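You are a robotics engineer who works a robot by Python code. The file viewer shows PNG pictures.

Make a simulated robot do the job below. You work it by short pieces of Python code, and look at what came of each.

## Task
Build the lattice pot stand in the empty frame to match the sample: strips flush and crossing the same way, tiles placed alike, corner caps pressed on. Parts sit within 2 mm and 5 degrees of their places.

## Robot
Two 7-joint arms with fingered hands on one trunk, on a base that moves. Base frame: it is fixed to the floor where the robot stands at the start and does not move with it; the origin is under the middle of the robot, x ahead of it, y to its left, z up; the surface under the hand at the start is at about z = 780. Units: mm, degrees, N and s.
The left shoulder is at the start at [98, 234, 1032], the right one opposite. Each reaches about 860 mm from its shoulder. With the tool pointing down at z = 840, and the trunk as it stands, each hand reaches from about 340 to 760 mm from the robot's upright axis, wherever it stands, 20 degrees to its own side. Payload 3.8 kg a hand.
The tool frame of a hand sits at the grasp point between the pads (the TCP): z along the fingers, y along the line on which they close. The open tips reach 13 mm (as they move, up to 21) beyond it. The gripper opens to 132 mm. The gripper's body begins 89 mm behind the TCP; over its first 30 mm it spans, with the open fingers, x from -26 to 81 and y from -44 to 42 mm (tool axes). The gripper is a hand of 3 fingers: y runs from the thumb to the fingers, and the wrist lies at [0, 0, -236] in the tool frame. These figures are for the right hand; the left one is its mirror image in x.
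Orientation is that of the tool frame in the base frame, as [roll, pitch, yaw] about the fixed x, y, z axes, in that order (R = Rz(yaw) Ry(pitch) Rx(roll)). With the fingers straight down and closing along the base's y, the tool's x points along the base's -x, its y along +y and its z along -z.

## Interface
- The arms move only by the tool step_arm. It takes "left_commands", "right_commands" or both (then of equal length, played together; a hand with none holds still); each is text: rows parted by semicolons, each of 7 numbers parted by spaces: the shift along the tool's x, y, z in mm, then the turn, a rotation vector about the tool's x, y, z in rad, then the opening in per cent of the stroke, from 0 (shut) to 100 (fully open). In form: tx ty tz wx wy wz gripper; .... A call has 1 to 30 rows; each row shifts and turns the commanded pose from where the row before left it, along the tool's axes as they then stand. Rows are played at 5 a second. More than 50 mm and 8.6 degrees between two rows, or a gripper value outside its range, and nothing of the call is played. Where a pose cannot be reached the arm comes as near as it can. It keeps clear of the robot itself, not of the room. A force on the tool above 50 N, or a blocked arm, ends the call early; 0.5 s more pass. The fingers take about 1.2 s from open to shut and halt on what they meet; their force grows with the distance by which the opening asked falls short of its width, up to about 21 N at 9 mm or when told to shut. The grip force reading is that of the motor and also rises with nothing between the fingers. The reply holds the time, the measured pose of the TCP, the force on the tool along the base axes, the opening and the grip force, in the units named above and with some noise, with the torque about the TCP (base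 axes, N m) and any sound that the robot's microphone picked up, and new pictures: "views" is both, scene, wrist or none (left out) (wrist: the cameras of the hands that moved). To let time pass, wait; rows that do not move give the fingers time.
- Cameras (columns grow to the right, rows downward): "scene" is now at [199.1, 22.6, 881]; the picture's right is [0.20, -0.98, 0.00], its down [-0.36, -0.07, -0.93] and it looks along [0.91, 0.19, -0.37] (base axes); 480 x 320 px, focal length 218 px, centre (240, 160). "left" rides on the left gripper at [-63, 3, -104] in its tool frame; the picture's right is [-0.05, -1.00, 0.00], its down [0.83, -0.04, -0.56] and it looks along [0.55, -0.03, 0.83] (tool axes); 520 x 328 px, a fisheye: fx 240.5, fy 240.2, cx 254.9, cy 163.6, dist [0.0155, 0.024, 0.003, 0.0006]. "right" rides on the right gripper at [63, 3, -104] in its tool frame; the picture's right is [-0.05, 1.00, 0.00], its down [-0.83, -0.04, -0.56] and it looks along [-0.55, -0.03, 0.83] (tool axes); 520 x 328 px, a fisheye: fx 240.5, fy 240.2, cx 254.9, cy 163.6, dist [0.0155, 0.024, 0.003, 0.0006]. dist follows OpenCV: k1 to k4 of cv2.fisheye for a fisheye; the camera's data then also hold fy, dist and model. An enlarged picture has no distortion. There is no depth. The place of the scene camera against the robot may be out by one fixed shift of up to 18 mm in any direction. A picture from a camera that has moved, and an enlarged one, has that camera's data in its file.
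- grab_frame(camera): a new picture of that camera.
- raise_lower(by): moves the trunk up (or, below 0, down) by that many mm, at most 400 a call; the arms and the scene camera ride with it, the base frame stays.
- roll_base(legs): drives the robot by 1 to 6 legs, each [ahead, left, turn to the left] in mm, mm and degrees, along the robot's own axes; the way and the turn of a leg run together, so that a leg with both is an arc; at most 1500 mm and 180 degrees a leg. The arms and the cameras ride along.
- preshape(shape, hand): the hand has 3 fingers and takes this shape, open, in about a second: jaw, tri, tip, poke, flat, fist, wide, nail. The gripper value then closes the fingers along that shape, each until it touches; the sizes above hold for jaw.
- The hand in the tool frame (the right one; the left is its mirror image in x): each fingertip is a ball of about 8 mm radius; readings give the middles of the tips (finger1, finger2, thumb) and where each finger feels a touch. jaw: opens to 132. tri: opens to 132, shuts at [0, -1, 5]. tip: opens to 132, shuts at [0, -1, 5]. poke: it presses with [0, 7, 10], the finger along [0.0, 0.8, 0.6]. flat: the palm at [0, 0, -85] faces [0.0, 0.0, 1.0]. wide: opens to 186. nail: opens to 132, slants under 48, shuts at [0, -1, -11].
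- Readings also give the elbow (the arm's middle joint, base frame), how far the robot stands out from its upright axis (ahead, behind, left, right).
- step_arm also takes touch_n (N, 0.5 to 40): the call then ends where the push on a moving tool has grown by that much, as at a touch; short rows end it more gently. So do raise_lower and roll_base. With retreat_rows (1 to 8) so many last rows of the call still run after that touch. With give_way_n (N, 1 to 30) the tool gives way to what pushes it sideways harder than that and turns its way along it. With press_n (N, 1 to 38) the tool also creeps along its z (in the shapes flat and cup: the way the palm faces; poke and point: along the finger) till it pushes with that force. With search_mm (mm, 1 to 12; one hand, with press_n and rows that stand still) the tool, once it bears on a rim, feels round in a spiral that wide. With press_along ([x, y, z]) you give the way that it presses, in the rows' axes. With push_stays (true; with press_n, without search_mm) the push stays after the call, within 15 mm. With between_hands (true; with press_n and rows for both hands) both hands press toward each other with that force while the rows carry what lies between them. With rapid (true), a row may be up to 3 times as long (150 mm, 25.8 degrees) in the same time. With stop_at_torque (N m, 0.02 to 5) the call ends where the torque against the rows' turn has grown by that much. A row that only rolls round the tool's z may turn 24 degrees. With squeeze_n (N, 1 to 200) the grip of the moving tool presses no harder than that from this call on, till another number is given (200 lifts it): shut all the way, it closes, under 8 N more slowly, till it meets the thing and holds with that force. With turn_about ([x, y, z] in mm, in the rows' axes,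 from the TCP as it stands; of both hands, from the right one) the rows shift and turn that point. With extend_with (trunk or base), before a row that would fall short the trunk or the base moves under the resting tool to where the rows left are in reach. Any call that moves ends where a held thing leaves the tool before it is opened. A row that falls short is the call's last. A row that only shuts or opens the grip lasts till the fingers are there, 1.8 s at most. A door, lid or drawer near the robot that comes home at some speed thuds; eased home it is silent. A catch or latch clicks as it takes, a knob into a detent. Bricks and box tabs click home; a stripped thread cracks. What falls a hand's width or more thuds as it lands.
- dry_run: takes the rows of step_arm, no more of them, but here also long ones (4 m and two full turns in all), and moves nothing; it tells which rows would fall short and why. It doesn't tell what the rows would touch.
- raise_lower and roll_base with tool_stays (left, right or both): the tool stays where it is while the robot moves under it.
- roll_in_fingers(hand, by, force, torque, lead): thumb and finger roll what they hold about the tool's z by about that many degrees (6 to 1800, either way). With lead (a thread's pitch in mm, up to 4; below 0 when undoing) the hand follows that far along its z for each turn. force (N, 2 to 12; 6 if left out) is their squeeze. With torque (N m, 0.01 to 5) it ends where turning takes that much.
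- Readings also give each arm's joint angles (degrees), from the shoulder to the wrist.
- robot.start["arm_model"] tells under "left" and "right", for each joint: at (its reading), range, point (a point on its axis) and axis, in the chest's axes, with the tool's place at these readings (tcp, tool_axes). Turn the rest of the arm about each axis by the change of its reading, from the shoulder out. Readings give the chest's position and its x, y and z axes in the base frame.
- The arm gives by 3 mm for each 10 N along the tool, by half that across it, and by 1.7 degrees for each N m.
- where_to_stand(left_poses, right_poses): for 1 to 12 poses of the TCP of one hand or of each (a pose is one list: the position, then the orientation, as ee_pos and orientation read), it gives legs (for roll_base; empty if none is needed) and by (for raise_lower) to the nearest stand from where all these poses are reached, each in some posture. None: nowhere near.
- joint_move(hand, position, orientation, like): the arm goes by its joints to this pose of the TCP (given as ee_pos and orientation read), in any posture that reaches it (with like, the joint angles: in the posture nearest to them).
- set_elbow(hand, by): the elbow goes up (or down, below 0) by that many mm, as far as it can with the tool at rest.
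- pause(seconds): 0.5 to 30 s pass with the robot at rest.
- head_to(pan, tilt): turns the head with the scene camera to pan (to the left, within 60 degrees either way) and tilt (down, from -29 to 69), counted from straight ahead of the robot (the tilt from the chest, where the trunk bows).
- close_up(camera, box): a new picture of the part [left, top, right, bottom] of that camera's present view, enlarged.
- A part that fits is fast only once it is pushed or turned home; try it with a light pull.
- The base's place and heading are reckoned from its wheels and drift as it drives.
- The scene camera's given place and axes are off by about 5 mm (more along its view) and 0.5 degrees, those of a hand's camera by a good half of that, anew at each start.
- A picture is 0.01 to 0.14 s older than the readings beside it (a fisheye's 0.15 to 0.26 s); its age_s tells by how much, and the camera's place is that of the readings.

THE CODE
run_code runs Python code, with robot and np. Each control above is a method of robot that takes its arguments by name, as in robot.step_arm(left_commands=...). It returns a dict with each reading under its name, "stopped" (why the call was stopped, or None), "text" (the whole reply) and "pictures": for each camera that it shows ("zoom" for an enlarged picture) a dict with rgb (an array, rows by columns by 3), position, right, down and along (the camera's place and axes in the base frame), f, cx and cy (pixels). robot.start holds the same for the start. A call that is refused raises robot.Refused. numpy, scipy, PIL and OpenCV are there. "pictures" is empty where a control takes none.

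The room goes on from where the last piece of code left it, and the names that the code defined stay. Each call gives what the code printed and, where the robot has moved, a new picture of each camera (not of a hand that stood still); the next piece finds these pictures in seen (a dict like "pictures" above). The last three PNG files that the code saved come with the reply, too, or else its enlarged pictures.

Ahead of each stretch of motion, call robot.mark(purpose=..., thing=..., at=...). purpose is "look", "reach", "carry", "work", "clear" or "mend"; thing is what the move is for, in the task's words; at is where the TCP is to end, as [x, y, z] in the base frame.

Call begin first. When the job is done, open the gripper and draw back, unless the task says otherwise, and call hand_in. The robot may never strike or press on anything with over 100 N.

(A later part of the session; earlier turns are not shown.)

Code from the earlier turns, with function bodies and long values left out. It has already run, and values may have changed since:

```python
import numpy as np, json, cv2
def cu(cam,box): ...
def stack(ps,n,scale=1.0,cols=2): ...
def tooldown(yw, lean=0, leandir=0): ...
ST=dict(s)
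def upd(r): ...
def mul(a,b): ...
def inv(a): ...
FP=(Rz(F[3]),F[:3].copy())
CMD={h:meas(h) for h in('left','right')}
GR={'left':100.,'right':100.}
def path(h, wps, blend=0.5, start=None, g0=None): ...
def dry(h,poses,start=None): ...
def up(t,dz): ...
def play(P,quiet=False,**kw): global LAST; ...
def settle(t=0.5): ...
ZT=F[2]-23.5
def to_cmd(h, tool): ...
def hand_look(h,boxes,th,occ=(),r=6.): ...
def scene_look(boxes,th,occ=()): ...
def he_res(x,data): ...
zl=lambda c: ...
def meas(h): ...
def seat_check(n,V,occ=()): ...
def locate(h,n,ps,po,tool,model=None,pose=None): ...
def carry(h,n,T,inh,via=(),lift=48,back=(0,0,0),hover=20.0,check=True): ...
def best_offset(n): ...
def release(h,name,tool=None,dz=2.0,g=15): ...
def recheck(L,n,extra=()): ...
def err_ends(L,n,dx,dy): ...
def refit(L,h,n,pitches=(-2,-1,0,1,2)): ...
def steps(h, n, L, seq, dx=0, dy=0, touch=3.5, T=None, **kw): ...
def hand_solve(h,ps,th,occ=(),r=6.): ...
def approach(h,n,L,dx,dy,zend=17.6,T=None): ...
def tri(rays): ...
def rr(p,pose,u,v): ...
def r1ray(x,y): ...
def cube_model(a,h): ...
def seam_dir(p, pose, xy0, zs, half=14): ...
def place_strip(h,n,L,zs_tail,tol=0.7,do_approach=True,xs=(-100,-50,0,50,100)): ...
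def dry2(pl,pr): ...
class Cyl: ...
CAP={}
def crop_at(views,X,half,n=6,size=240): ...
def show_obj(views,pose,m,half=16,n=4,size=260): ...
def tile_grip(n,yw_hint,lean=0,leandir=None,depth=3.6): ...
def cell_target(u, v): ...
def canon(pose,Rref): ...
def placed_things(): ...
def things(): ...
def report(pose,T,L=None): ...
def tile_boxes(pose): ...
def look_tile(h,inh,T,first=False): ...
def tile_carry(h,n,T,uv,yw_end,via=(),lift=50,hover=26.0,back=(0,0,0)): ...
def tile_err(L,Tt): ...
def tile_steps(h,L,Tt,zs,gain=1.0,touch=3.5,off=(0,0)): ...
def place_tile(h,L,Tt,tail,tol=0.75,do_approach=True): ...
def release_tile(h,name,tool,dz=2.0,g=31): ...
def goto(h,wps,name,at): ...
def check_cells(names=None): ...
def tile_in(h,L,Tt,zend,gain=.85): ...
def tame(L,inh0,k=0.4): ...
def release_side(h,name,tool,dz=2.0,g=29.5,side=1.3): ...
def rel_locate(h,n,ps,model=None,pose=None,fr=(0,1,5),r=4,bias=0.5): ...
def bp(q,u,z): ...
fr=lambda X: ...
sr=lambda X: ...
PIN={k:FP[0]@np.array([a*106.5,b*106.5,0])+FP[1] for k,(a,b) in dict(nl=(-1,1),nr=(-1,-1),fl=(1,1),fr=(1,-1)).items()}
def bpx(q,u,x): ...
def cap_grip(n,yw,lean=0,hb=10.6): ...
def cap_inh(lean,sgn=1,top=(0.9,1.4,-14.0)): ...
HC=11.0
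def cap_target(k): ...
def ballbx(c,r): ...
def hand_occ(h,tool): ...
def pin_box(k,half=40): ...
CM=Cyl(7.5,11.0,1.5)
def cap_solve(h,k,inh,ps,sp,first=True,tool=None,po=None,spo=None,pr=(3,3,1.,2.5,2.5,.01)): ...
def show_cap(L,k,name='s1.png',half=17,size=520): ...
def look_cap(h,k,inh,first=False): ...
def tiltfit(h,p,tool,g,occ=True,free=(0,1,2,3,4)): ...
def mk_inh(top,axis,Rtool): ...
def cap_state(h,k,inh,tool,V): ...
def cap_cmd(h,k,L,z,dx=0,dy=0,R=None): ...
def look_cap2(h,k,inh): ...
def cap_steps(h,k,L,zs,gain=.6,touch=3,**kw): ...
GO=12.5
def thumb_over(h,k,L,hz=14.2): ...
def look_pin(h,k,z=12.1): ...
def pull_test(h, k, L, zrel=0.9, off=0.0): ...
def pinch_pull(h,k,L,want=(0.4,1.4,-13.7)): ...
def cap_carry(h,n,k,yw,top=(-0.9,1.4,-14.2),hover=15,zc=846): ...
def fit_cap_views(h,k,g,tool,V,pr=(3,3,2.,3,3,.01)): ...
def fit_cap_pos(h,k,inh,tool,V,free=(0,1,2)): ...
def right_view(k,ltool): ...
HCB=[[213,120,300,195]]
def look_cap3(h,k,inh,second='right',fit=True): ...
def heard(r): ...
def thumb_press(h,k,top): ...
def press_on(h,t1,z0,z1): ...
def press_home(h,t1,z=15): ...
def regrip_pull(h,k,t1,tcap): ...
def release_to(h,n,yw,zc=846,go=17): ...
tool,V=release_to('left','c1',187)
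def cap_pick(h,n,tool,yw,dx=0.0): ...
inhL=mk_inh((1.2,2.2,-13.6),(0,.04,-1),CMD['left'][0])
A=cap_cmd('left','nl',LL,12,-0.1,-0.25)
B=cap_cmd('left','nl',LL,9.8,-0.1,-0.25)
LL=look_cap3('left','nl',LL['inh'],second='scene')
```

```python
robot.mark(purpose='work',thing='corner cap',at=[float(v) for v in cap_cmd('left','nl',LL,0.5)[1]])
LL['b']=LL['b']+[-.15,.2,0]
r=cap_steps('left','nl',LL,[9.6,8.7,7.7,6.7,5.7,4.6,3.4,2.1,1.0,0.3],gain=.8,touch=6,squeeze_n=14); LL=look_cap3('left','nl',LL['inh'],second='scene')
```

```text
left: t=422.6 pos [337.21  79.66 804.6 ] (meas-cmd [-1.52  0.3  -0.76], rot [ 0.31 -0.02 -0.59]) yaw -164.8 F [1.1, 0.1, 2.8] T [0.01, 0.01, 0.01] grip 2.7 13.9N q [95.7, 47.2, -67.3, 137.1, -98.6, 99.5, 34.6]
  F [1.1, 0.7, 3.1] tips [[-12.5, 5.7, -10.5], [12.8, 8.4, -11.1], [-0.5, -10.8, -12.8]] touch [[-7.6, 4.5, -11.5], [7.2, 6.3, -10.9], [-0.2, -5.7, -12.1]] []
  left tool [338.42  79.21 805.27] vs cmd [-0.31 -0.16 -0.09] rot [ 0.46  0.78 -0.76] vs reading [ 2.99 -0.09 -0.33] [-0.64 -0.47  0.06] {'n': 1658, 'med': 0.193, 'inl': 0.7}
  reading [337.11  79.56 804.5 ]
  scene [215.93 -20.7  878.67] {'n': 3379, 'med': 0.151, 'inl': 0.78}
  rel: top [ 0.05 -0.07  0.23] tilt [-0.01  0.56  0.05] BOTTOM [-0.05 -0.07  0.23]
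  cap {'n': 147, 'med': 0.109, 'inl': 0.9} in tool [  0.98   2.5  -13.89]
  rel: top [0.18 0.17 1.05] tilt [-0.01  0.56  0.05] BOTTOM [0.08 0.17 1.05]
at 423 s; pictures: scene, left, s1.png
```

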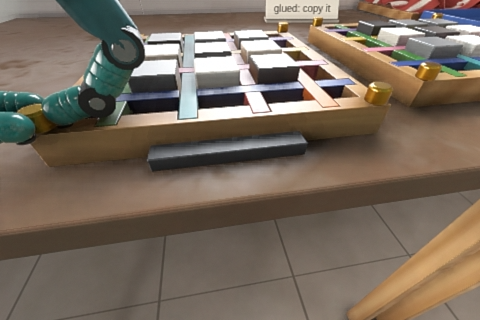

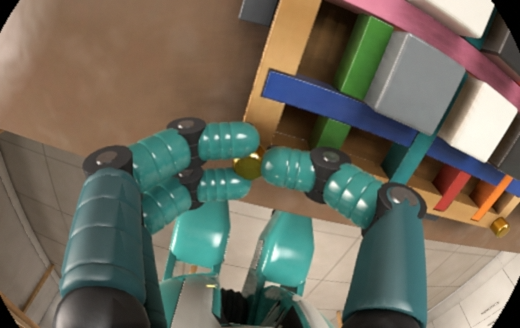

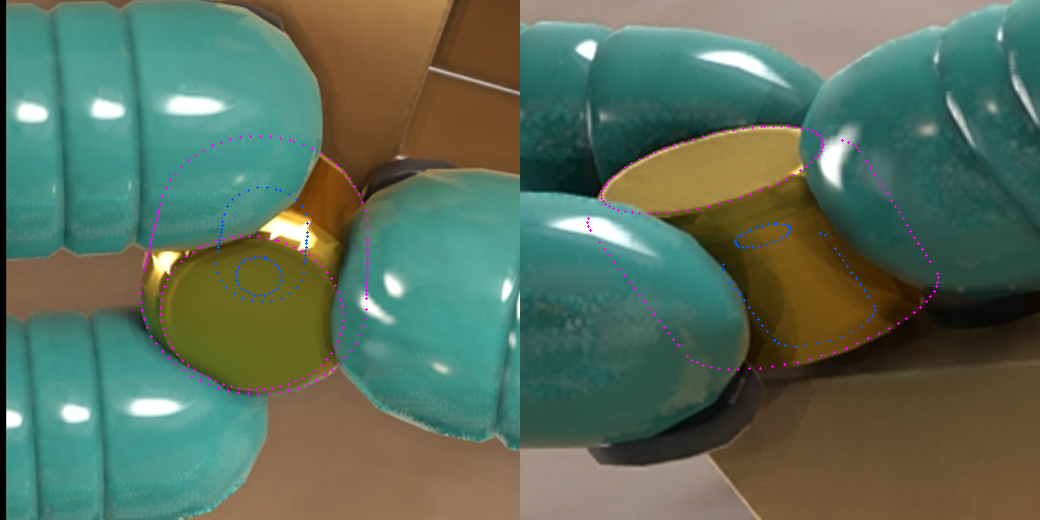

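```python
CMD['left']=(CMD['left'][0],CMD['left'][1].copy())
t1,tcap=thumb_press('left','nl',(0.9,2.4,-14.8)); 
assert ST['left_wrist_force'][2]<4
ok,z=press_home('left',t1,z=14); settle(); LP=look_pin('left','nl',11.0)
```

```text
NOTE ['heard: snap']
  left: t=425.9 pos [331.51  94.46 818.1 ] (meas-cmd [-2.04  0.73 -1.52], rot [ 0.22 -0.04 -0.59]) yaw -164.8 F [-0.3, 0.5, 0.5] T [0.01, -0.01, 0.0] grip 18.3 0.0N q [96.1, 50.1, -65.2, 140.2, -95.8, 100.1, 35.2]
  F [-0.3, 0.5, 0.5] [[-12.5, 16.8, -10.5], [11.9, 16.6, -11.5], [0.2, -18.3, -11.8]] [[-7.6, 4.5, -11.5], [7.2, 6.3, -10.9], [-0.2, -5.7, -12.1]]
  left: t=428.2 pos [332.01  92.36 813.5 ] (meas-cmd [-1.54 -1.37  8.88], rot [-0.64 -0.7  -0.52]) yaw -164.7 F [0.0, -3.1, 26.7] T [-0.39, -0.1, -0.03] grip 18.7 0.1N q [95.1, 50.3, -65.3, 140.3, -97.6, 99.2, 34.5]
  F [0.0, -3.1, 26.7] [[-12.5, 16.8, -10.5], [11.9, 16.6, -11.5], [0.0, -14.8, -15.4]] [None, None, [-0.9, -15.5, -5.1]] []
  left: t=429.3 pos [331.21  92.06 813.6 ] (meas-cmd [-2.34 -1.67 11.98], rot [-1.05 -0.71 -0.62]) yaw -164.8 F [-0.9, -0.5, 36.5] T [-0.58, -0.15, -0.01] grip 20.0 0.1N q [95.4, 50.9, -66.1, 140.5, -98.0, 98.2, 34.4]
  F [-0.9, -0.5, 36.5] [[-12.5, 16.8, -10.5], [11.9, 16.6, -11.5], [0.9, -14.7, -14.7]] [None, None, [0.0, -16.1, -5.7]] []
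  left tool [333.63  91.7  815.67] vs cmd [ 0.08 -2.03 14.05] rot [-0.81 -0.32 -0.89] vs reading [0.96 0.52 1.95] [-0.36 -0.47  0.01] {'n': 1836, 'med': 0.238, 'inl': 0.61}
  scene [215.15 -21.25 880.6 ] {'n': 3824, 'med': 0.154, 'inl': 0.78}
  nail tip rel pin [ 0.17  0.85 12.05]
at 430 s; pictures: scene, left, s1.png
```

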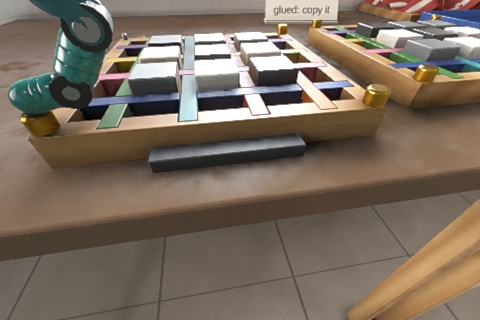

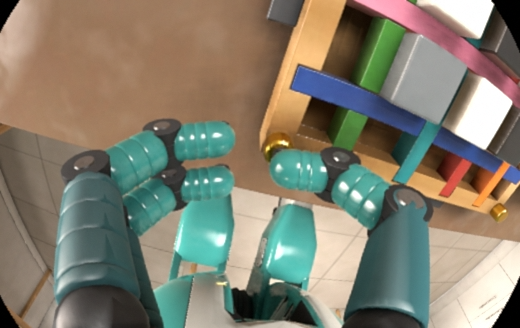

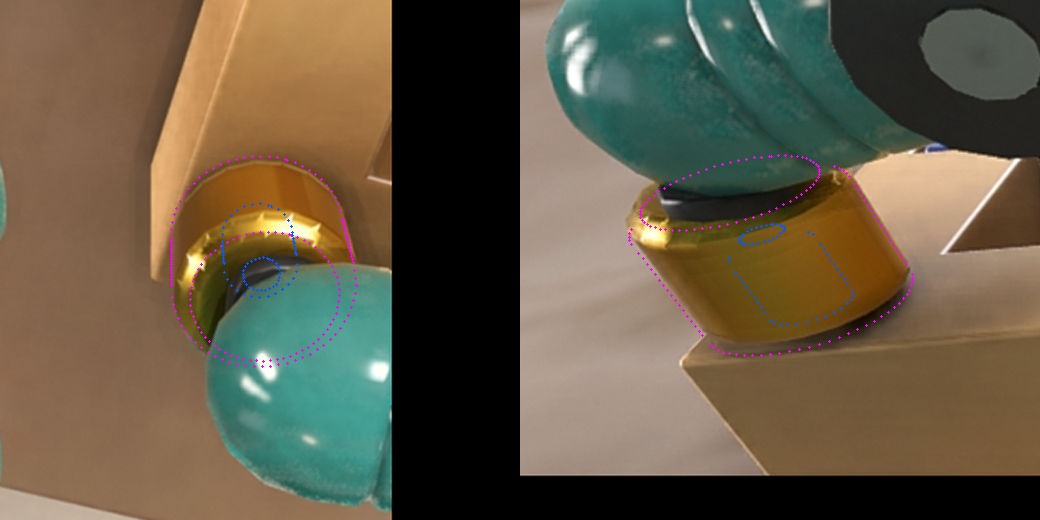

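```python
def regrip_pull(h,k,t1,tcap,zp=3.2):
    Rc,tc=CMD[h]; robot.mark(purpose='work',thing='corner cap',at=[float(v) for v in tcap])
    P=path(h,[(Rc,up(t1,3.5),GO,45),(Rc,np.r_[tcap[:2],t1[2]+3.5],GO,45),(Rc,up(tcap,2),GO,45),(Rc,tcap,GO,15)],blend=.25)
    P+=[(Rc,tcap,GO*.5)]+[(Rc,tcap,0)]*5
    r=play({h:P},squeeze_n=10); print('  held',ST[h+'_wrist_force'],ST[h+'_fingertips'],ST.get(h+'_touch'),heard(r))
    r=play({h:[(Rc,up(tcap,zp*u),0) for u in (.25,.5,.75,1,1,1)]}); print('  pulled',ST[h+'_wrist_force'],ST[h+'_fingertips'],ST.get(h+'_touch'),heard(r)); settle()
regrip_pull('left','nl',t1,up(tcap,0.7)); LP=look_pin('left','nl',11.0)
```

```text
  NOTE ['left_mean force: [0.13, -3.26, 0.74]', 'right_mean force: [0.05, -0.04, -0.01]']
  left: t=433.6 pos [336.51  79.76 804.9 ] (meas-cmd [-2.22  0.4  -1.16], rot [ 0.22 -0.04 -0.49]) yaw -164.7 F [0.1, -4.1, 0.1] T [0.03, 0.02, -0.03] grip 7.7 10.3N q [95.8, 47.4, -67.7, 137.1, -98.6, 99.1, 34.6]
  held [0.1, -4.1, 0.1] [[-11.6, 8.6, -12.0], [12.1, 10.7, -12.5], [-0.3, -11.5, -13.2]] [[-5.6, 5.1, -11.7], [6.6, 5.1, -7.0], [0.3, -6.0, -11.5]] []
  NOTE ['left_mean force: [0.28, -3.0, -3.35]', 'right_mean force: [0.23, 0.19, -0.23]']
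  left: t=434.9 pos [335.91  79.36 806.5 ] (meas-cmd [-2.82 -0.   -2.76], rot [ 0.22 -0.04 -0.49]) yaw -164.7 F [0.0, -2.9, -2.9] T [0.08, 0.01, 0.01] grip 6.9 9.9N q [96.0, 47.4, -67.5, 137.1, -98.2, 99.3, 34.6]
  pulled [0.0, -2.9, -2.9] [[-11.5, 9.8, -11.4], [12.1, 10.7, -12.5], [-0.3, -11.5, -13.2]] [[-6.6, 4.3, -8.5], [7.0, 4.8, -7.2], [0.3, -5.4, -11.5]] []
  left tool [338.12  78.78 807.57] vs cmd [-0.6  -0.59 -1.69] rot [ 0.45  0.75 -0.65] vs reading [ 2.63 -0.6   0.79] [-0.53 -0.33 -0.03] {'n': 1705, 'med': 0.21, 'inl': 0.66}
  scene [216.2  -21.58 880.21] {'n': 3301, 'med': 0.151, 'inl': 0.78}
  nail tip rel pin [ 2.91 -7.57  3.43]
at 435 s; pictures: scene, left, s1.png
```

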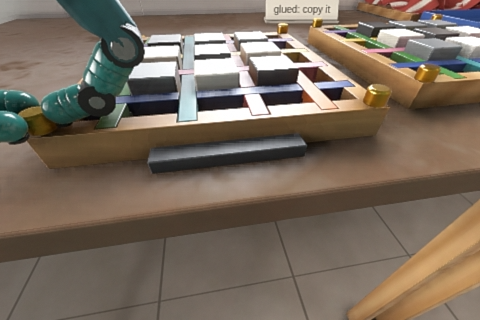

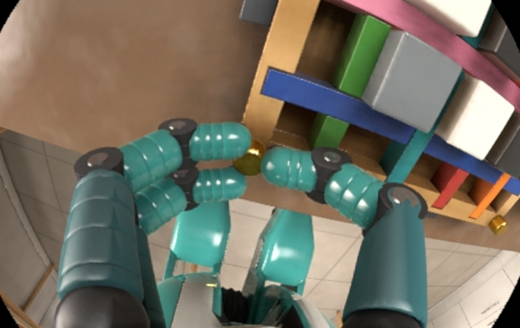

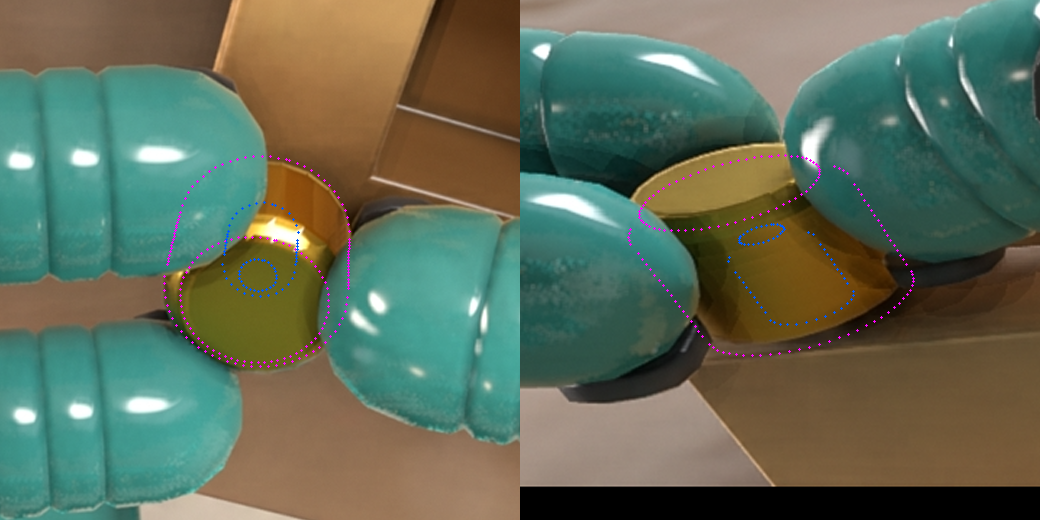

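```python
Rc,tc=CMD['left']
r=play({'left':[(Rc,tc+np.array([0,-2.0,0.4])*u,0) for u in (.35,.7,1,1,1,1)]}); print(ST['left_wrist_force'],ST['left_fingertips'],ST.get('left_touch'),heard(r)); r=settle(); print(heard(r)); LP=look_pin('left','nl',12.1)
```

```text
NOTE ['left_mean force: [-2.09, 0.55, -3.87]', 'right_mean force: [-0.05, -0.02, 0.12]']
  left: t=436.7 pos [338.01  78.66 806.7 ] (meas-cmd [-0.72  1.3  -2.96], rot [ 0.22 -0.04 -0.49]) yaw -164.7 F [-2.0, 0.7, -3.3] T [0.02, 0.0, 0.01] grip 5.6 10.2N q [96.1, 47.2, -67.4, 136.9, -98.1, 99.3, 34.6]
[-2.0, 0.7, -3.3] [[-11.6, 10.4, -11.3], [11.7, 11.0, -11.1], [0.7, -10.9, -13.3]] [[-5.8, 5.9, -6.9], [7.0, 6.1, -4.7], [1.0, -3.4, -10.1]] []
[]
  left tool [338.37  77.72 808.3 ] vs cmd [-0.36  0.36 -1.36] rot [ 0.31  0.58 -0.61] vs reading [ 2.87 -0.26 -1.16] [-0.5  -0.19  0.  ] {'n': 1750, 'med': 0.21, 'inl': 0.65}
  scene [215.99 -21.34 880.26] {'n': 3307, 'med': 0.154, 'inl': 0.78}
  nail tip rel pin [ 2.   -8.27  4.29]
at 437 s; pictures: scene, s1.png
```

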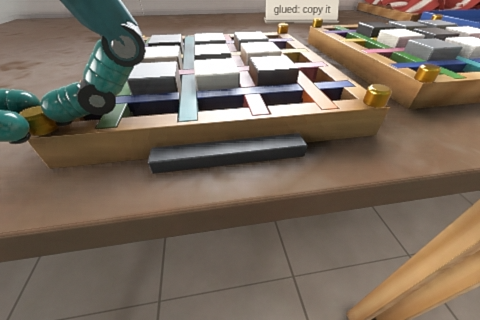

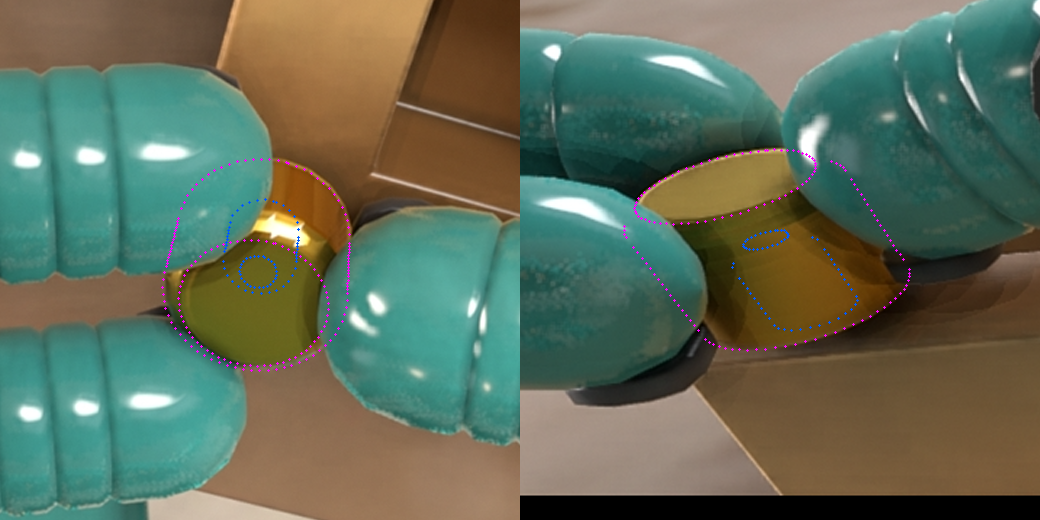

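```python
tool,V=release_to('left','c3',180,zc=848)
stack(show_obj(V,CAP['c3'],CM,22,1,600)+[cu('scene',[0,85,105,155])],'s1.png',cols=2)
```

```text
every row is in reach 14
  left: t=441.5 pos [625.91  86.26 800.6 ] (meas-cmd [-0.25 -2.65 -0.32], rot [ 0.2 -0.3  0. ]) yaw 180.0 F [0.0, 0.4, 0.7] T [0.0, 0.0, 0.02] grip 21.1 0.1N q [102.4, 39.5, -65.4, 71.7, -99.4, 91.6, -36.9]
   c3 [625.22  91.12 794.72] 0.0 moved [-0.94  0.31  0.  ] tool [625.4   85.9  802.76] vs cmd [-0.76 -3.01  1.84] free z -6.19 {'n': 168, 'med': 0.136, 'inl': 0.74}
[[-12.1, 19.3, -10.3], [12.1, 19.1, -10.7], [0.0, -19.9, -13.0]] [0.21 5.17 8.07]
at 442 s; pictures: scene, left, s1.png
```

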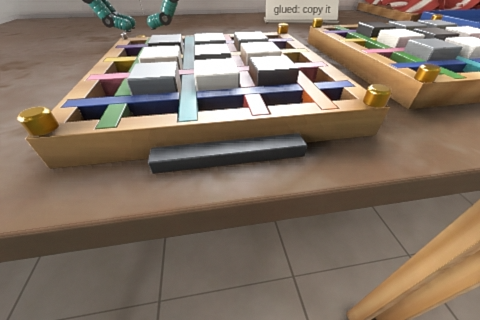

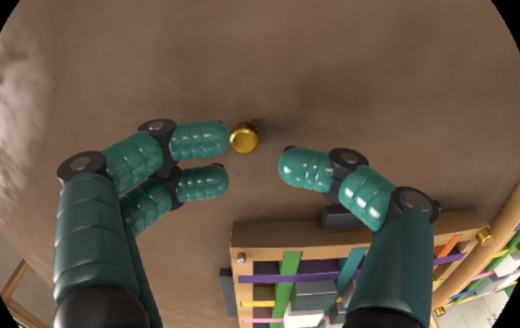

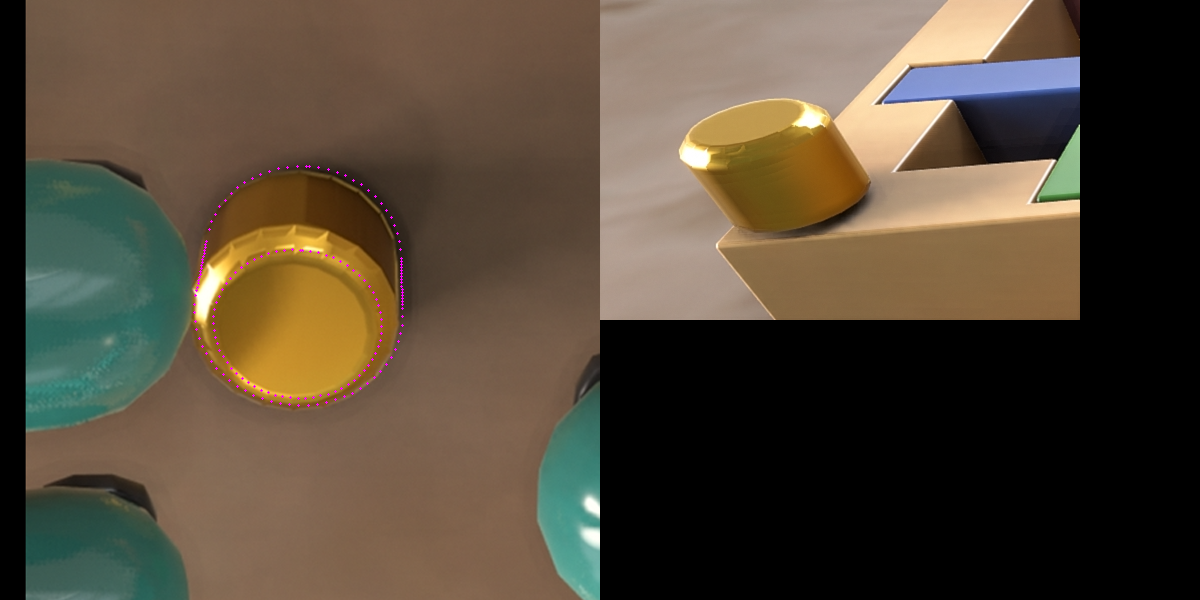

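```python
def settle(t=0.5):
    r=upd(robot.pause(seconds=t))
    if heard(r): print('  (pause)',heard(r))
    return r
p0,p1=cap_pick('left','c3',tool,180,dx=0)
```

```text
NOTE ["stopped in row 8 (left hand): the force on the tool changed by as much as was asked; the commanded pose now lies on the row's line, as far along as the tool got"]
  STOPPED stopped in row 8 (left hand): the force on the tool changed by as much as was asked; the commanded pose now lies on the row's line, as far along as the tool got
  left: t=444.3 pos [623.91  90.96 780.  ] (meas-cmd [-1.32  1.74  3.88], rot [ 0.3 -0.3 -0.1]) yaw 179.9 F [0.2, 0.4, 0.6] T [-0.01, -0.01, 0.04] grip 21.6 0.0N q [100.6, 39.6, -66.1, 71.9, -100.4, 89.8, -37.2]
   [[-12.1, 18.4, -11.7], [12.1, 19.1, -10.7], [0.0, -19.9, -13.0]] [None, [12.7, 17.1, -2.3], None] [0.2, 0.4, 0.6]
  NOTE ['left_mean force: [0.06, 0.5, 3.28]', 'right_mean force: [-0.13, -0.27, 0.06]']
  left: t=446.3 pos [624.01  91.46 779.9 ] (meas-cmd [ 0.1  0.5 -0.1], rot [ 0.3 -0.3  0. ]) yaw 180.0 F [1.1, 1.2, 2.9] T [0.06, -0.04, -0.01] grip 5.4 6.0N q [100.5, 39.7, -66.1, 71.9, -100.5, 89.7, -37.1]
   [[-12.2, 11.1, -10.8], [12.4, 7.1, -11.2], [0.0, -13.0, -11.9]] [[-8.9, 8.1, -5.6], [4.8, 4.1, -12.3], [-0.2, -6.0, -11.6]] [0.3, 0.6, 2.8] [624.01  91.46 780.  ]
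at 447 s; pictures: scene, left, s1.png
```

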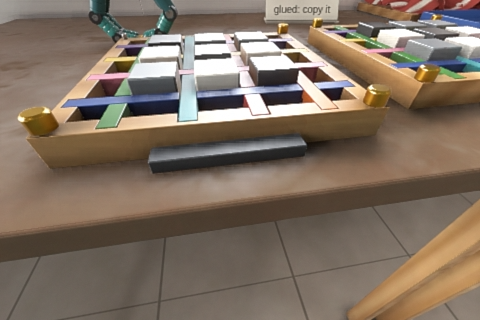

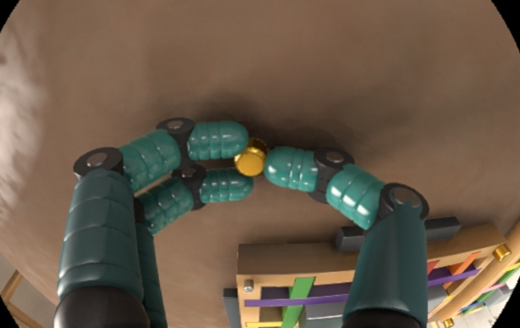

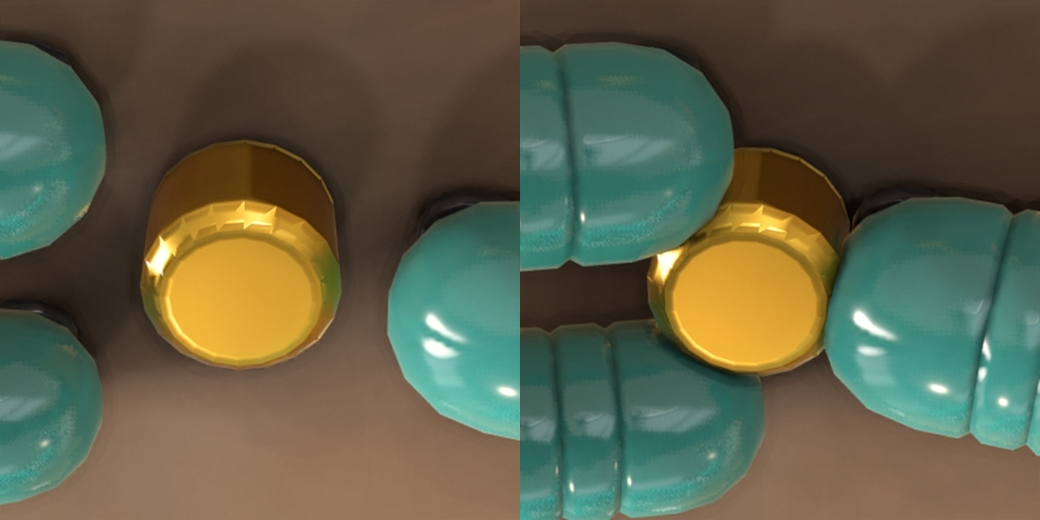

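```python
def cap_carry(h,n,k,yw,top=(-0.9,1.4,-14.2),hover=15,zc=846,sq=11):
    Rc,tc=CMD[h]; GR[h]=0; Rn=tooldown(yw,0,0); inh=mk_inh(top,(0,0.04,-1),Rn); H=mul((FP[0],up(PIN[k],HC+hover)),inv(inh))
    robot.mark(purpose='carry',thing='corner cap',at=[float(v) for v in up(H[1],-hover)])
    P0=[(Rc,up(tc,z),0) for z in (3,9,17)]
    P=path(h,[(Rc,np.r_[tc[:2],zc],0,90),(H[0],np.r_[H[1][:2],zc],0,140),(H[0],H[1],0,40)],start=P0[-1][:2])
    d=dry(h,P0[-1:]+P[::2]+P[-1:]); print(d,len(P)); assert 'every' in d
    r=play({h:P0+P},squeeze_n=sq); settle(); print('  ',ST[h+'_fingertips'],ST.get(h+'_touch')); CAP.pop(n); return inh
inhL=cap_carry('left','c3','fl',180,top=(-0.4,2.3,-13.4),zc=832,sq=9)
LL=look_cap3('left','fl',inhL,second='scene')
```

```text
every row is in reach 9
  left: t=449.6 pos [549.71  87.36 818.6 ] (meas-cmd [ 0.61 -1.03 -1.14], rot [ 0.11 -0.1  -0.3 ]) yaw 179.7 F [0.3, 0.3, 0.0] T [0.02, 0.01, -0.04] grip 3.7 9.3N q [100.8, 46.2, -64.7, 93.8, -97.9, 96.0, -21.9]
   [[-12.3, 10.7, -9.8], [12.4, 7.5, -9.8], [-0.2, -12.2, -12.2]] [[-6.8, 5.8, -7.0], [5.8, 3.7, -11.6], [-1.5, -6.0, -10.1]]
  left tool [549.99  86.89 819.14] vs cmd [ 0.89 -1.5  -0.59] rot [ 0.18 -0.11 -0.26] vs reading [-0.13 -0.83 -0.1 ] [ 0.15  0.06 -0.16] {'n': 1860, 'med': 0.131, 'inl': 0.73}
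  reading [549.71  87.36 818.6 ]
  scene [216.08 -21.24 880.41] {'n': 4111, 'med': 0.147, 'inl': 0.78}
  rel: top [ 0.8  -1.58 14.41] tilt [ 0.17 -0.12 -0.26] BOTTOM [ 0.82 -1.55 14.41]
  cap {'n': 163, 'med': 0.161, 'inl': 0.79} in tool [ -1.26   2.19 -13.67]
  rel: top [ 1.66 -1.75 14.68] tilt [ 0.17 -0.12 -0.26] BOTTOM [ 1.68 -1.72 14.68]
at 450 s; pictures: scene, left, s1.png
```

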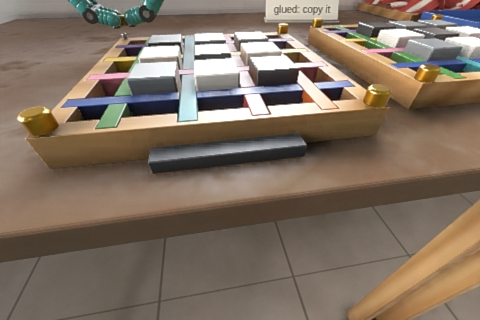

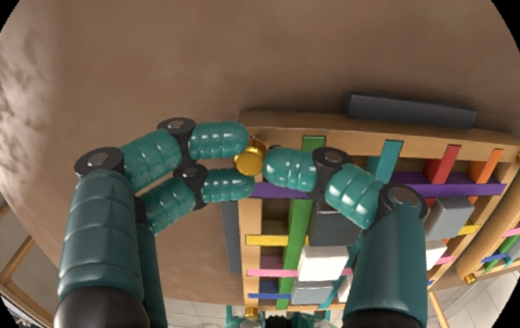

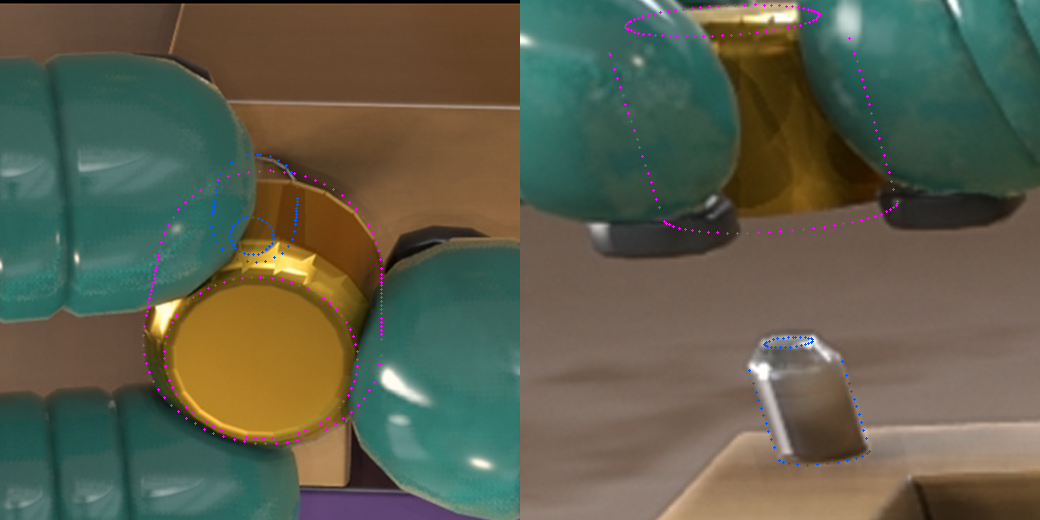

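```python
best=None
for ax in (0,-.06,-.12,-.18):
    g=mul(LL['tool'],mk_inh(LL['inh'][1],(ax,.04,-1),LL['tool'][0])); L4=fit_cap_views('left','fl',g,LL['tool'],LL['V'],pr=(3,3,2.,6,6,.01))
    if ax==-.12: best=L4
show_cap(best,'fl',half=18)
```

```text
cap {'n': 186, 'med': 0.133, 'inl': 0.85} in tool [ -1.78   2.37 -14.07] axis [-0.08  0.07 -0.99]
  rel: top [ 2.18 -1.62 15.09] tilt [-1.35  4.36  0.02] BOTTOM [ 1.35 -1.88 15.13]
  cap {'n': 186, 'med': 0.129, 'inl': 0.84} in tool [ -1.79   2.35 -14.08] axis [-0.08  0.07 -0.99]
  rel: top [ 2.18 -1.64 15.1 ] tilt [-1.21  4.4   0.06] BOTTOM [ 1.34 -1.87 15.13]
  cap {'n': 172, 'med': 0.148, 'inl': 0.78} in tool [ -2.     2.13 -13.51] axis [-0.16  0.04 -0.99]
  rel: top [ 2.39 -1.84 14.52] tilt [0.73 8.88 0.03] BOTTOM [ 0.7  -1.7  14.66]
  cap {'n': 171, 'med': 0.162, 'inl': 0.78} in tool [ -1.98   2.11 -13.53] axis [-0.16  0.04 -0.99]
  rel: top [ 2.37 -1.86 14.53] tilt [0.78 9.02 0.04] BOTTOM [ 0.65 -1.71 14.67]
at 450 s; pictures: s1.png
```

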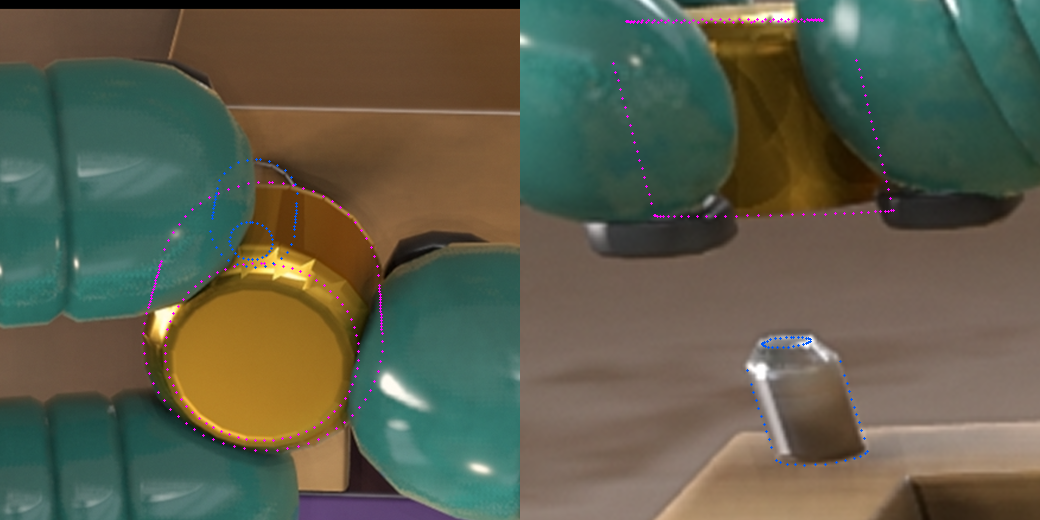

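```python
LL=fit_cap_views('left','fl',mul(LL['tool'],mk_inh(LL['inh'][1],(-.06,.04,-1),LL['tool'][0])),LL['tool'],LL['V'],pr=(3,3,2.,6,6,.01))
A=cap_cmd('left','fl',LL,13,0.1,-0.2); B=cap_cmd('left','fl',LL,9.8,0.1,-0.2)
r=play({'left':path('left',[(*A,None,12,10),(*B,None,12)],blend=0.2)}); settle(); LL=look_cap3('left','fl',LL['inh'],second='scene')
```

```text
cap {'n': 186, 'med': 0.129, 'inl': 0.84} in tool [ -1.79   2.35 -14.08] axis [-0.08  0.07 -0.99]
  rel: top [ 2.18 -1.64 15.1 ] tilt [-1.21  4.4   0.06] BOTTOM [ 1.34 -1.87 15.13]
  left: t=451.3 pos [548.81  89.06 811.2 ] (meas-cmd [-0.11  0.48 -2.51], rot [ 0.1  -0.36 -0.28]) yaw 179.6 F [0.3, 1.5, 0.0] T [-0.02, 0.03, 0.01] grip 4.0 8.9N q [100.4, 47.1, -66.1, 98.4, -102.4, 94.9, -18.3]
  left tool [549.26  89.23 813.26] vs cmd [ 0.34  0.65 -0.45] rot [ 0.19 -0.34 -0.15] vs reading [ 0.45 -0.85 -0.69] [ 0.19 -0.03 -0.09] {'n': 1698, 'med': 0.122, 'inl': 0.74}
  reading [548.71  89.06 811.1 ]
  scene [216.09 -21.25 880.4 ] {'n': 4097, 'med': 0.149, 'inl': 0.78}
  rel: top [0.41 0.44 9.35] tilt [-0.01 -0.23  0.09] BOTTOM [0.45 0.44 9.35]
  cap {'n': 182, 'med': 0.139, 'inl': 0.84} in tool [ -1.71   2.31 -13.98]
  rel: top [0.34 0.42 9.24] tilt [-0.01 -0.23  0.09] BOTTOM [0.39 0.42 9.24]
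at 452 s; pictures: scene, left, s1.png
```

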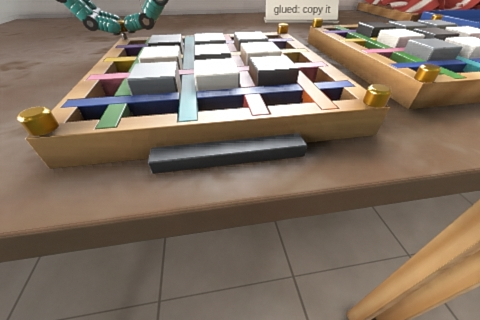

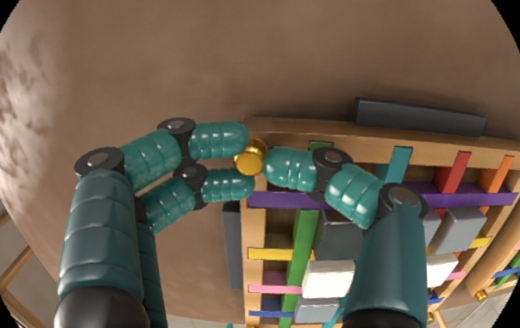

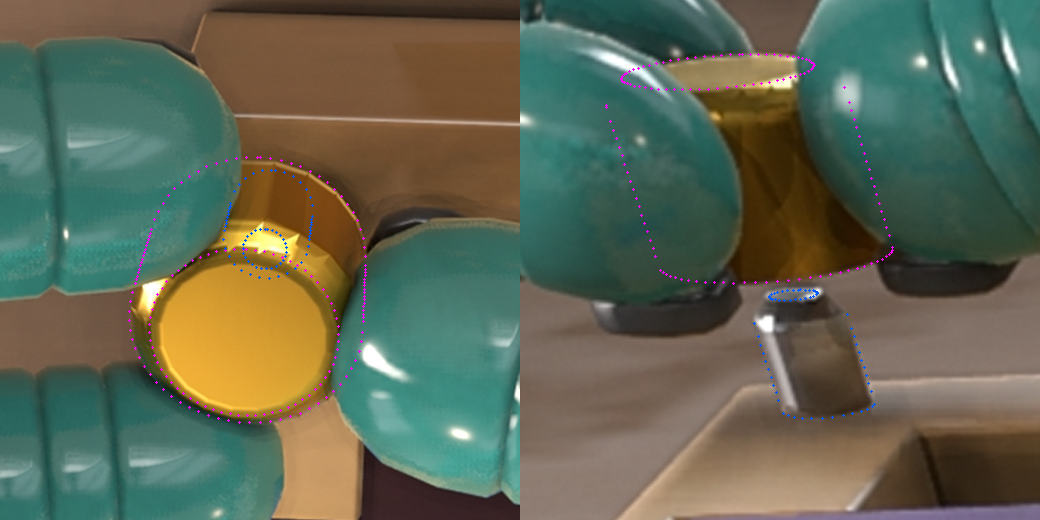

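```python
robot.mark(purpose='work',thing='corner cap',at=[float(v) for v in cap_cmd('left','fl',LL,2.6)[1]])
r=cap_steps('left','fl',LL,[8.4,7.4,6.4,5.4,4.4,3.4,2.6],gain=.6,touch=5,squeeze_n=11); LL=look_cap3('left','fl',LL['inh'],second='scene')
```

```text
left: t=453.6 pos [549.71  89.46 806.6 ] (meas-cmd [ 0.69  0.49 -0.02], rot [ 0.1  -0.49 -0.19]) yaw 179.6 F [0.2, 1.2, 0.2] T [-0.02, -0.04, 0.0] grip 3.8 10.3N q [99.9, 46.8, -66.4, 98.2, -103.0, 94.4, -18.3]
  F [0.3, 0.8, -0.4] tips [[-11.9, 10.0, -11.2], [11.8, 6.2, -11.9], [0.8, -11.9, -12.9]] touch [[-6.9, 6.1, -6.3], [6.0, 3.0, -10.3], [-0.9, -6.1, -12.5]] []
  left tool [549.11  88.59 806.93] vs cmd [ 0.09 -0.38  0.31] rot [ 0.2  -0.5  -0.05] vs reading [-0.18 -0.11 -0.17] [ 0.04  0.03 -0.2 ] {'n': 1513, 'med': 0.148, 'inl': 0.71}
  reading [549.71  89.46 806.5 ]
  scene [216.07 -21.26 880.43] {'n': 4063, 'med': 0.154, 'inl': 0.78}
  rel: top [ 0.19 -0.22  2.92] tilt [-0.   -0.16  0.1 ] BOTTOM [ 0.22 -0.22  2.92]
  cap {'n': 152, 'med': 0.16, 'inl': 0.77} in tool [ -2.01   2.57 -14.31]
  rel: top [ 0.47 -0.    3.29] tilt [-0.   -0.16  0.1 ] BOTTOM [ 0.5  -0.    3.29]
at 454 s; pictures: scene, left, s1.png
```

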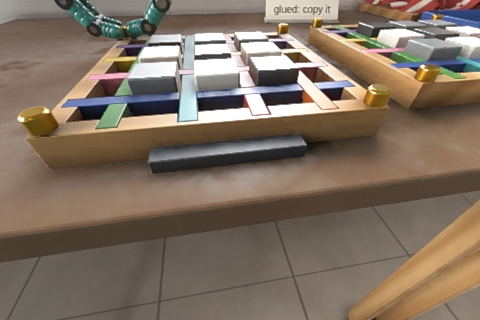

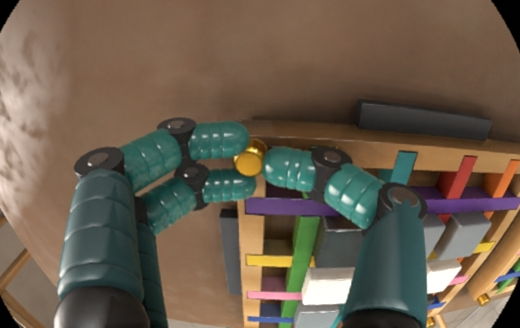

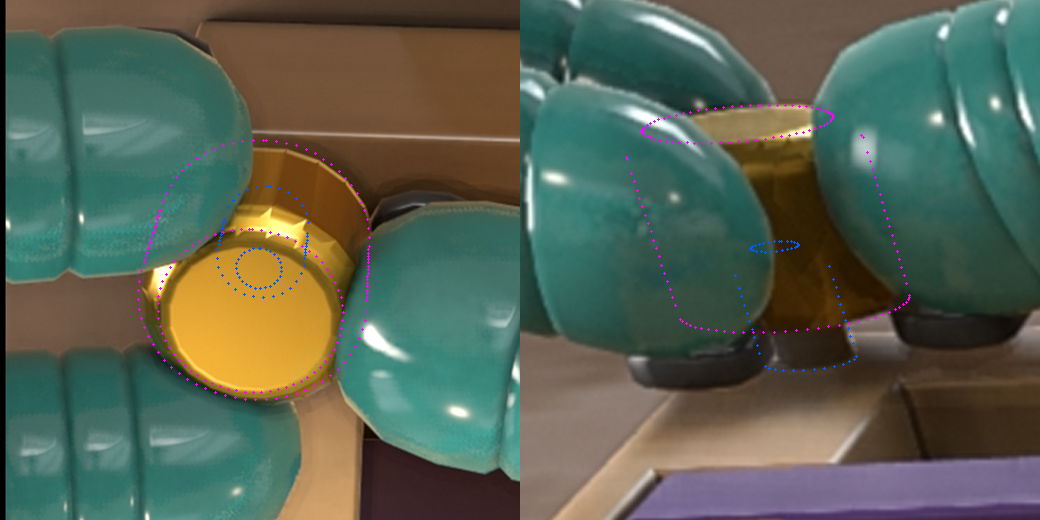

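```python
t1,tcap=thumb_press('left','fl',(-1.4,2.4,-12.6)); settle(); LP=look_pin('left','fl',12.2)
```

```text
left: t=456.7 pos [549.41 104.46 818.6 ] (meas-cmd [-0.35  0.4  -0.5 ], rot [ 0.1  -0.49 -0.19]) yaw 179.6 F [-0.2, 0.4, -0.3] T [0.07, 0.0, 0.02] grip 15.9 0.0N q [100.0, 49.6, -65.3, 99.9, -101.7, 95.1, -19.2]
  F [-0.2, 0.4, -0.3] [[-11.9, 16.0, -11.1], [12.3, 16.9, -10.7], [-0.5, -17.1, -12.1]] [[-6.9, 6.1, -6.3], [6.0, 3.0, -10.3], [-0.9, -6.1, -12.5]]
  left tool [548.76 103.88 818.77] vs cmd [-0.99 -0.19 -0.33] rot [ 0.17 -0.51 -0.02] vs reading [ 0.45  0.07 -0.02] [ 0.08 -0.02 -0.16] {'n': 1648, 'med': 0.137, 'inl': 0.71}
  scene [216.07 -21.3  880.39] {'n': 4117, 'med': 0.148, 'inl': 0.78}
  nail tip rel pin [-0.3   2.11 13.1 ]
at 457 s; pictures: scene, left, s1.png
```

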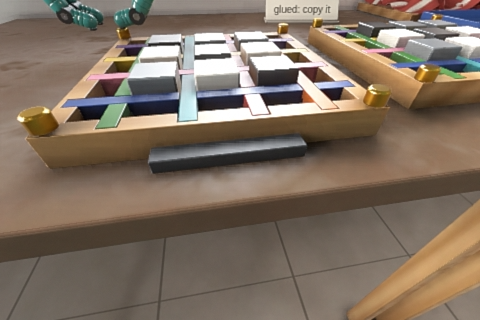

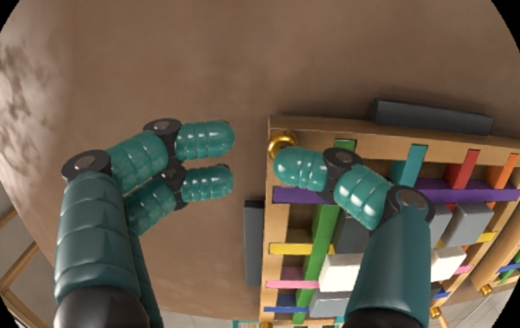

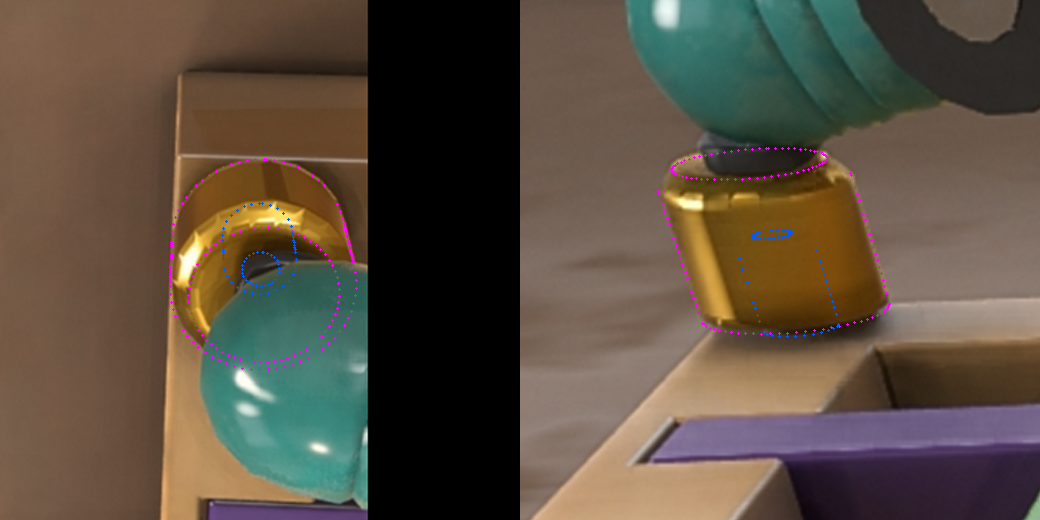

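```python
t1=t1+np.array([0.5,-0.8,0])
ok,z=press_home('left',t1,z=14); settle(); LP=look_pin('left','fl',11.0)
```

```text
NOTE ['heard: snap']
  left: t=459.5 pos [549.41 100.96 813.9 ] (meas-cmd [-0.85 -2.3   9.8 ], rot [-0.41 -0.98 -0.43]) yaw 179.4 F [-2.4, -1.7, 20.1] T [-0.27, 0.03, -0.04] grip 17.8 0.1N q [99.4, 49.2, -65.5, 99.5, -102.4, 94.1, -19.5]
  F [-2.4, -1.7, 20.1] [[-11.9, 16.0, -11.1], [12.3, 16.9, -10.7], [-0.2, -15.1, -14.3]] [None, None, [2.4, -14.9, -5.8]] ['heard: snap']
  left tool [549.31 100.79 814.26] vs cmd [-0.94 -2.47 10.16] rot [-0.47 -0.88 -0.24] vs reading [-1.23 -0.13  0.17] [-0.02  0.1  -0.17] {'n': 1534, 'med': 0.125, 'inl': 0.73}
  scene [214.62 -21.51 880.79] {'n': 4100, 'med': 0.149, 'inl': 0.78}
  nail tip rel pin [-0.61  0.92  9.36]
at 460 s; pictures: scene, left, s1.png
```

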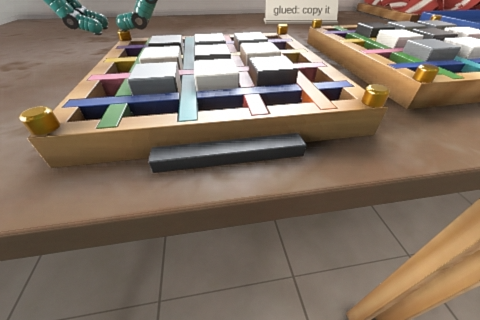

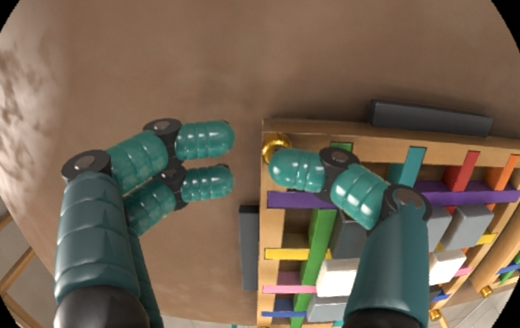

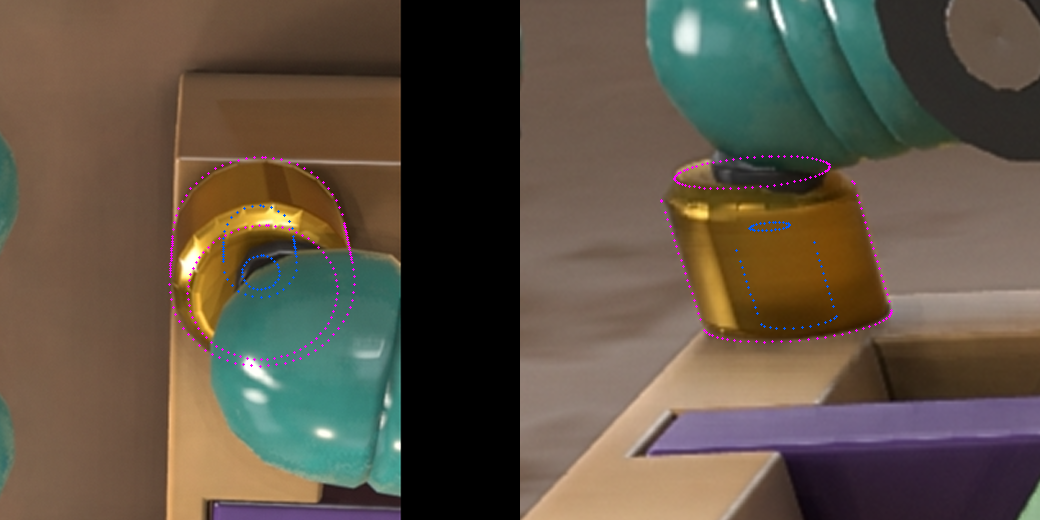

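```python
regrip_pull('left','fl',t1,up(tcap,-1.7),zp=2.8); LP=look_pin('left','fl',11.0)
```

```text
NOTE ['left_mean force: [0.43, -0.48, 1.26]', 'right_mean force: [0.16, -0.01, -0.28]']
  left: t=463.8 pos [547.81  88.46 805.  ] (meas-cmd [-1.21 -0.51  0.08], rot [ 0.39 -0.49 -0.27]) yaw 179.5 F [0.7, -1.5, 3.4] T [0.01, 0.0, 0.02] grip 7.0 10.1N q [99.8, 46.7, -66.4, 98.3, -103.1, 94.6, -18.1]
  held [0.7, -1.5, 3.4] [[-12.2, 12.8, -10.8], [12.2, 7.6, -12.2], [-0.6, -11.9, -13.3]] [[-6.9, 7.8, -6.6], None, [-2.4, -6.0, -8.3]] []
  NOTE ['left_mean force: [-0.24, -1.75, -1.59]', 'right_mean force: [0.16, 0.17, 0.11]']
  left: t=465.1 pos [548.21  88.66 806.9 ] (meas-cmd [-0.81 -0.31 -0.82], rot [ 0.4  -0.39 -0.17]) yaw 179.6 F [-1.3, -1.8, -1.2] T [0.05, 0.05, 0.02] grip 4.6 10.3N q [99.9, 46.7, -66.4, 98.3, -103.0, 94.7, -18.1]
  pulled [-1.3, -1.8, -1.2] [[-12.2, 12.2, -10.4], [12.2, 7.6, -12.2], [-0.1, -12.3, -12.8]] [[-7.3, 5.8, -5.1], [4.9, 5.0, -9.5], [-0.8, -5.5, -8.0]] []
  left tool [547.92  88.03 807.06] vs cmd [-1.1  -0.94 -0.66] rot [ 0.39 -0.43 -0.1 ] vs reading [-0.14 -0.37  0.68] [ 0.06  0.05 -0.23] {'n': 1471, 'med': 0.146, 'inl': 0.72}
  scene [216.08 -21.38 880.37] {'n': 4081, 'med': 0.148, 'inl': 0.78}
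  nail tip rel pin [-2.85 -7.4   2.4 ]
at 466 s; pictures: scene, left, s1.png
```

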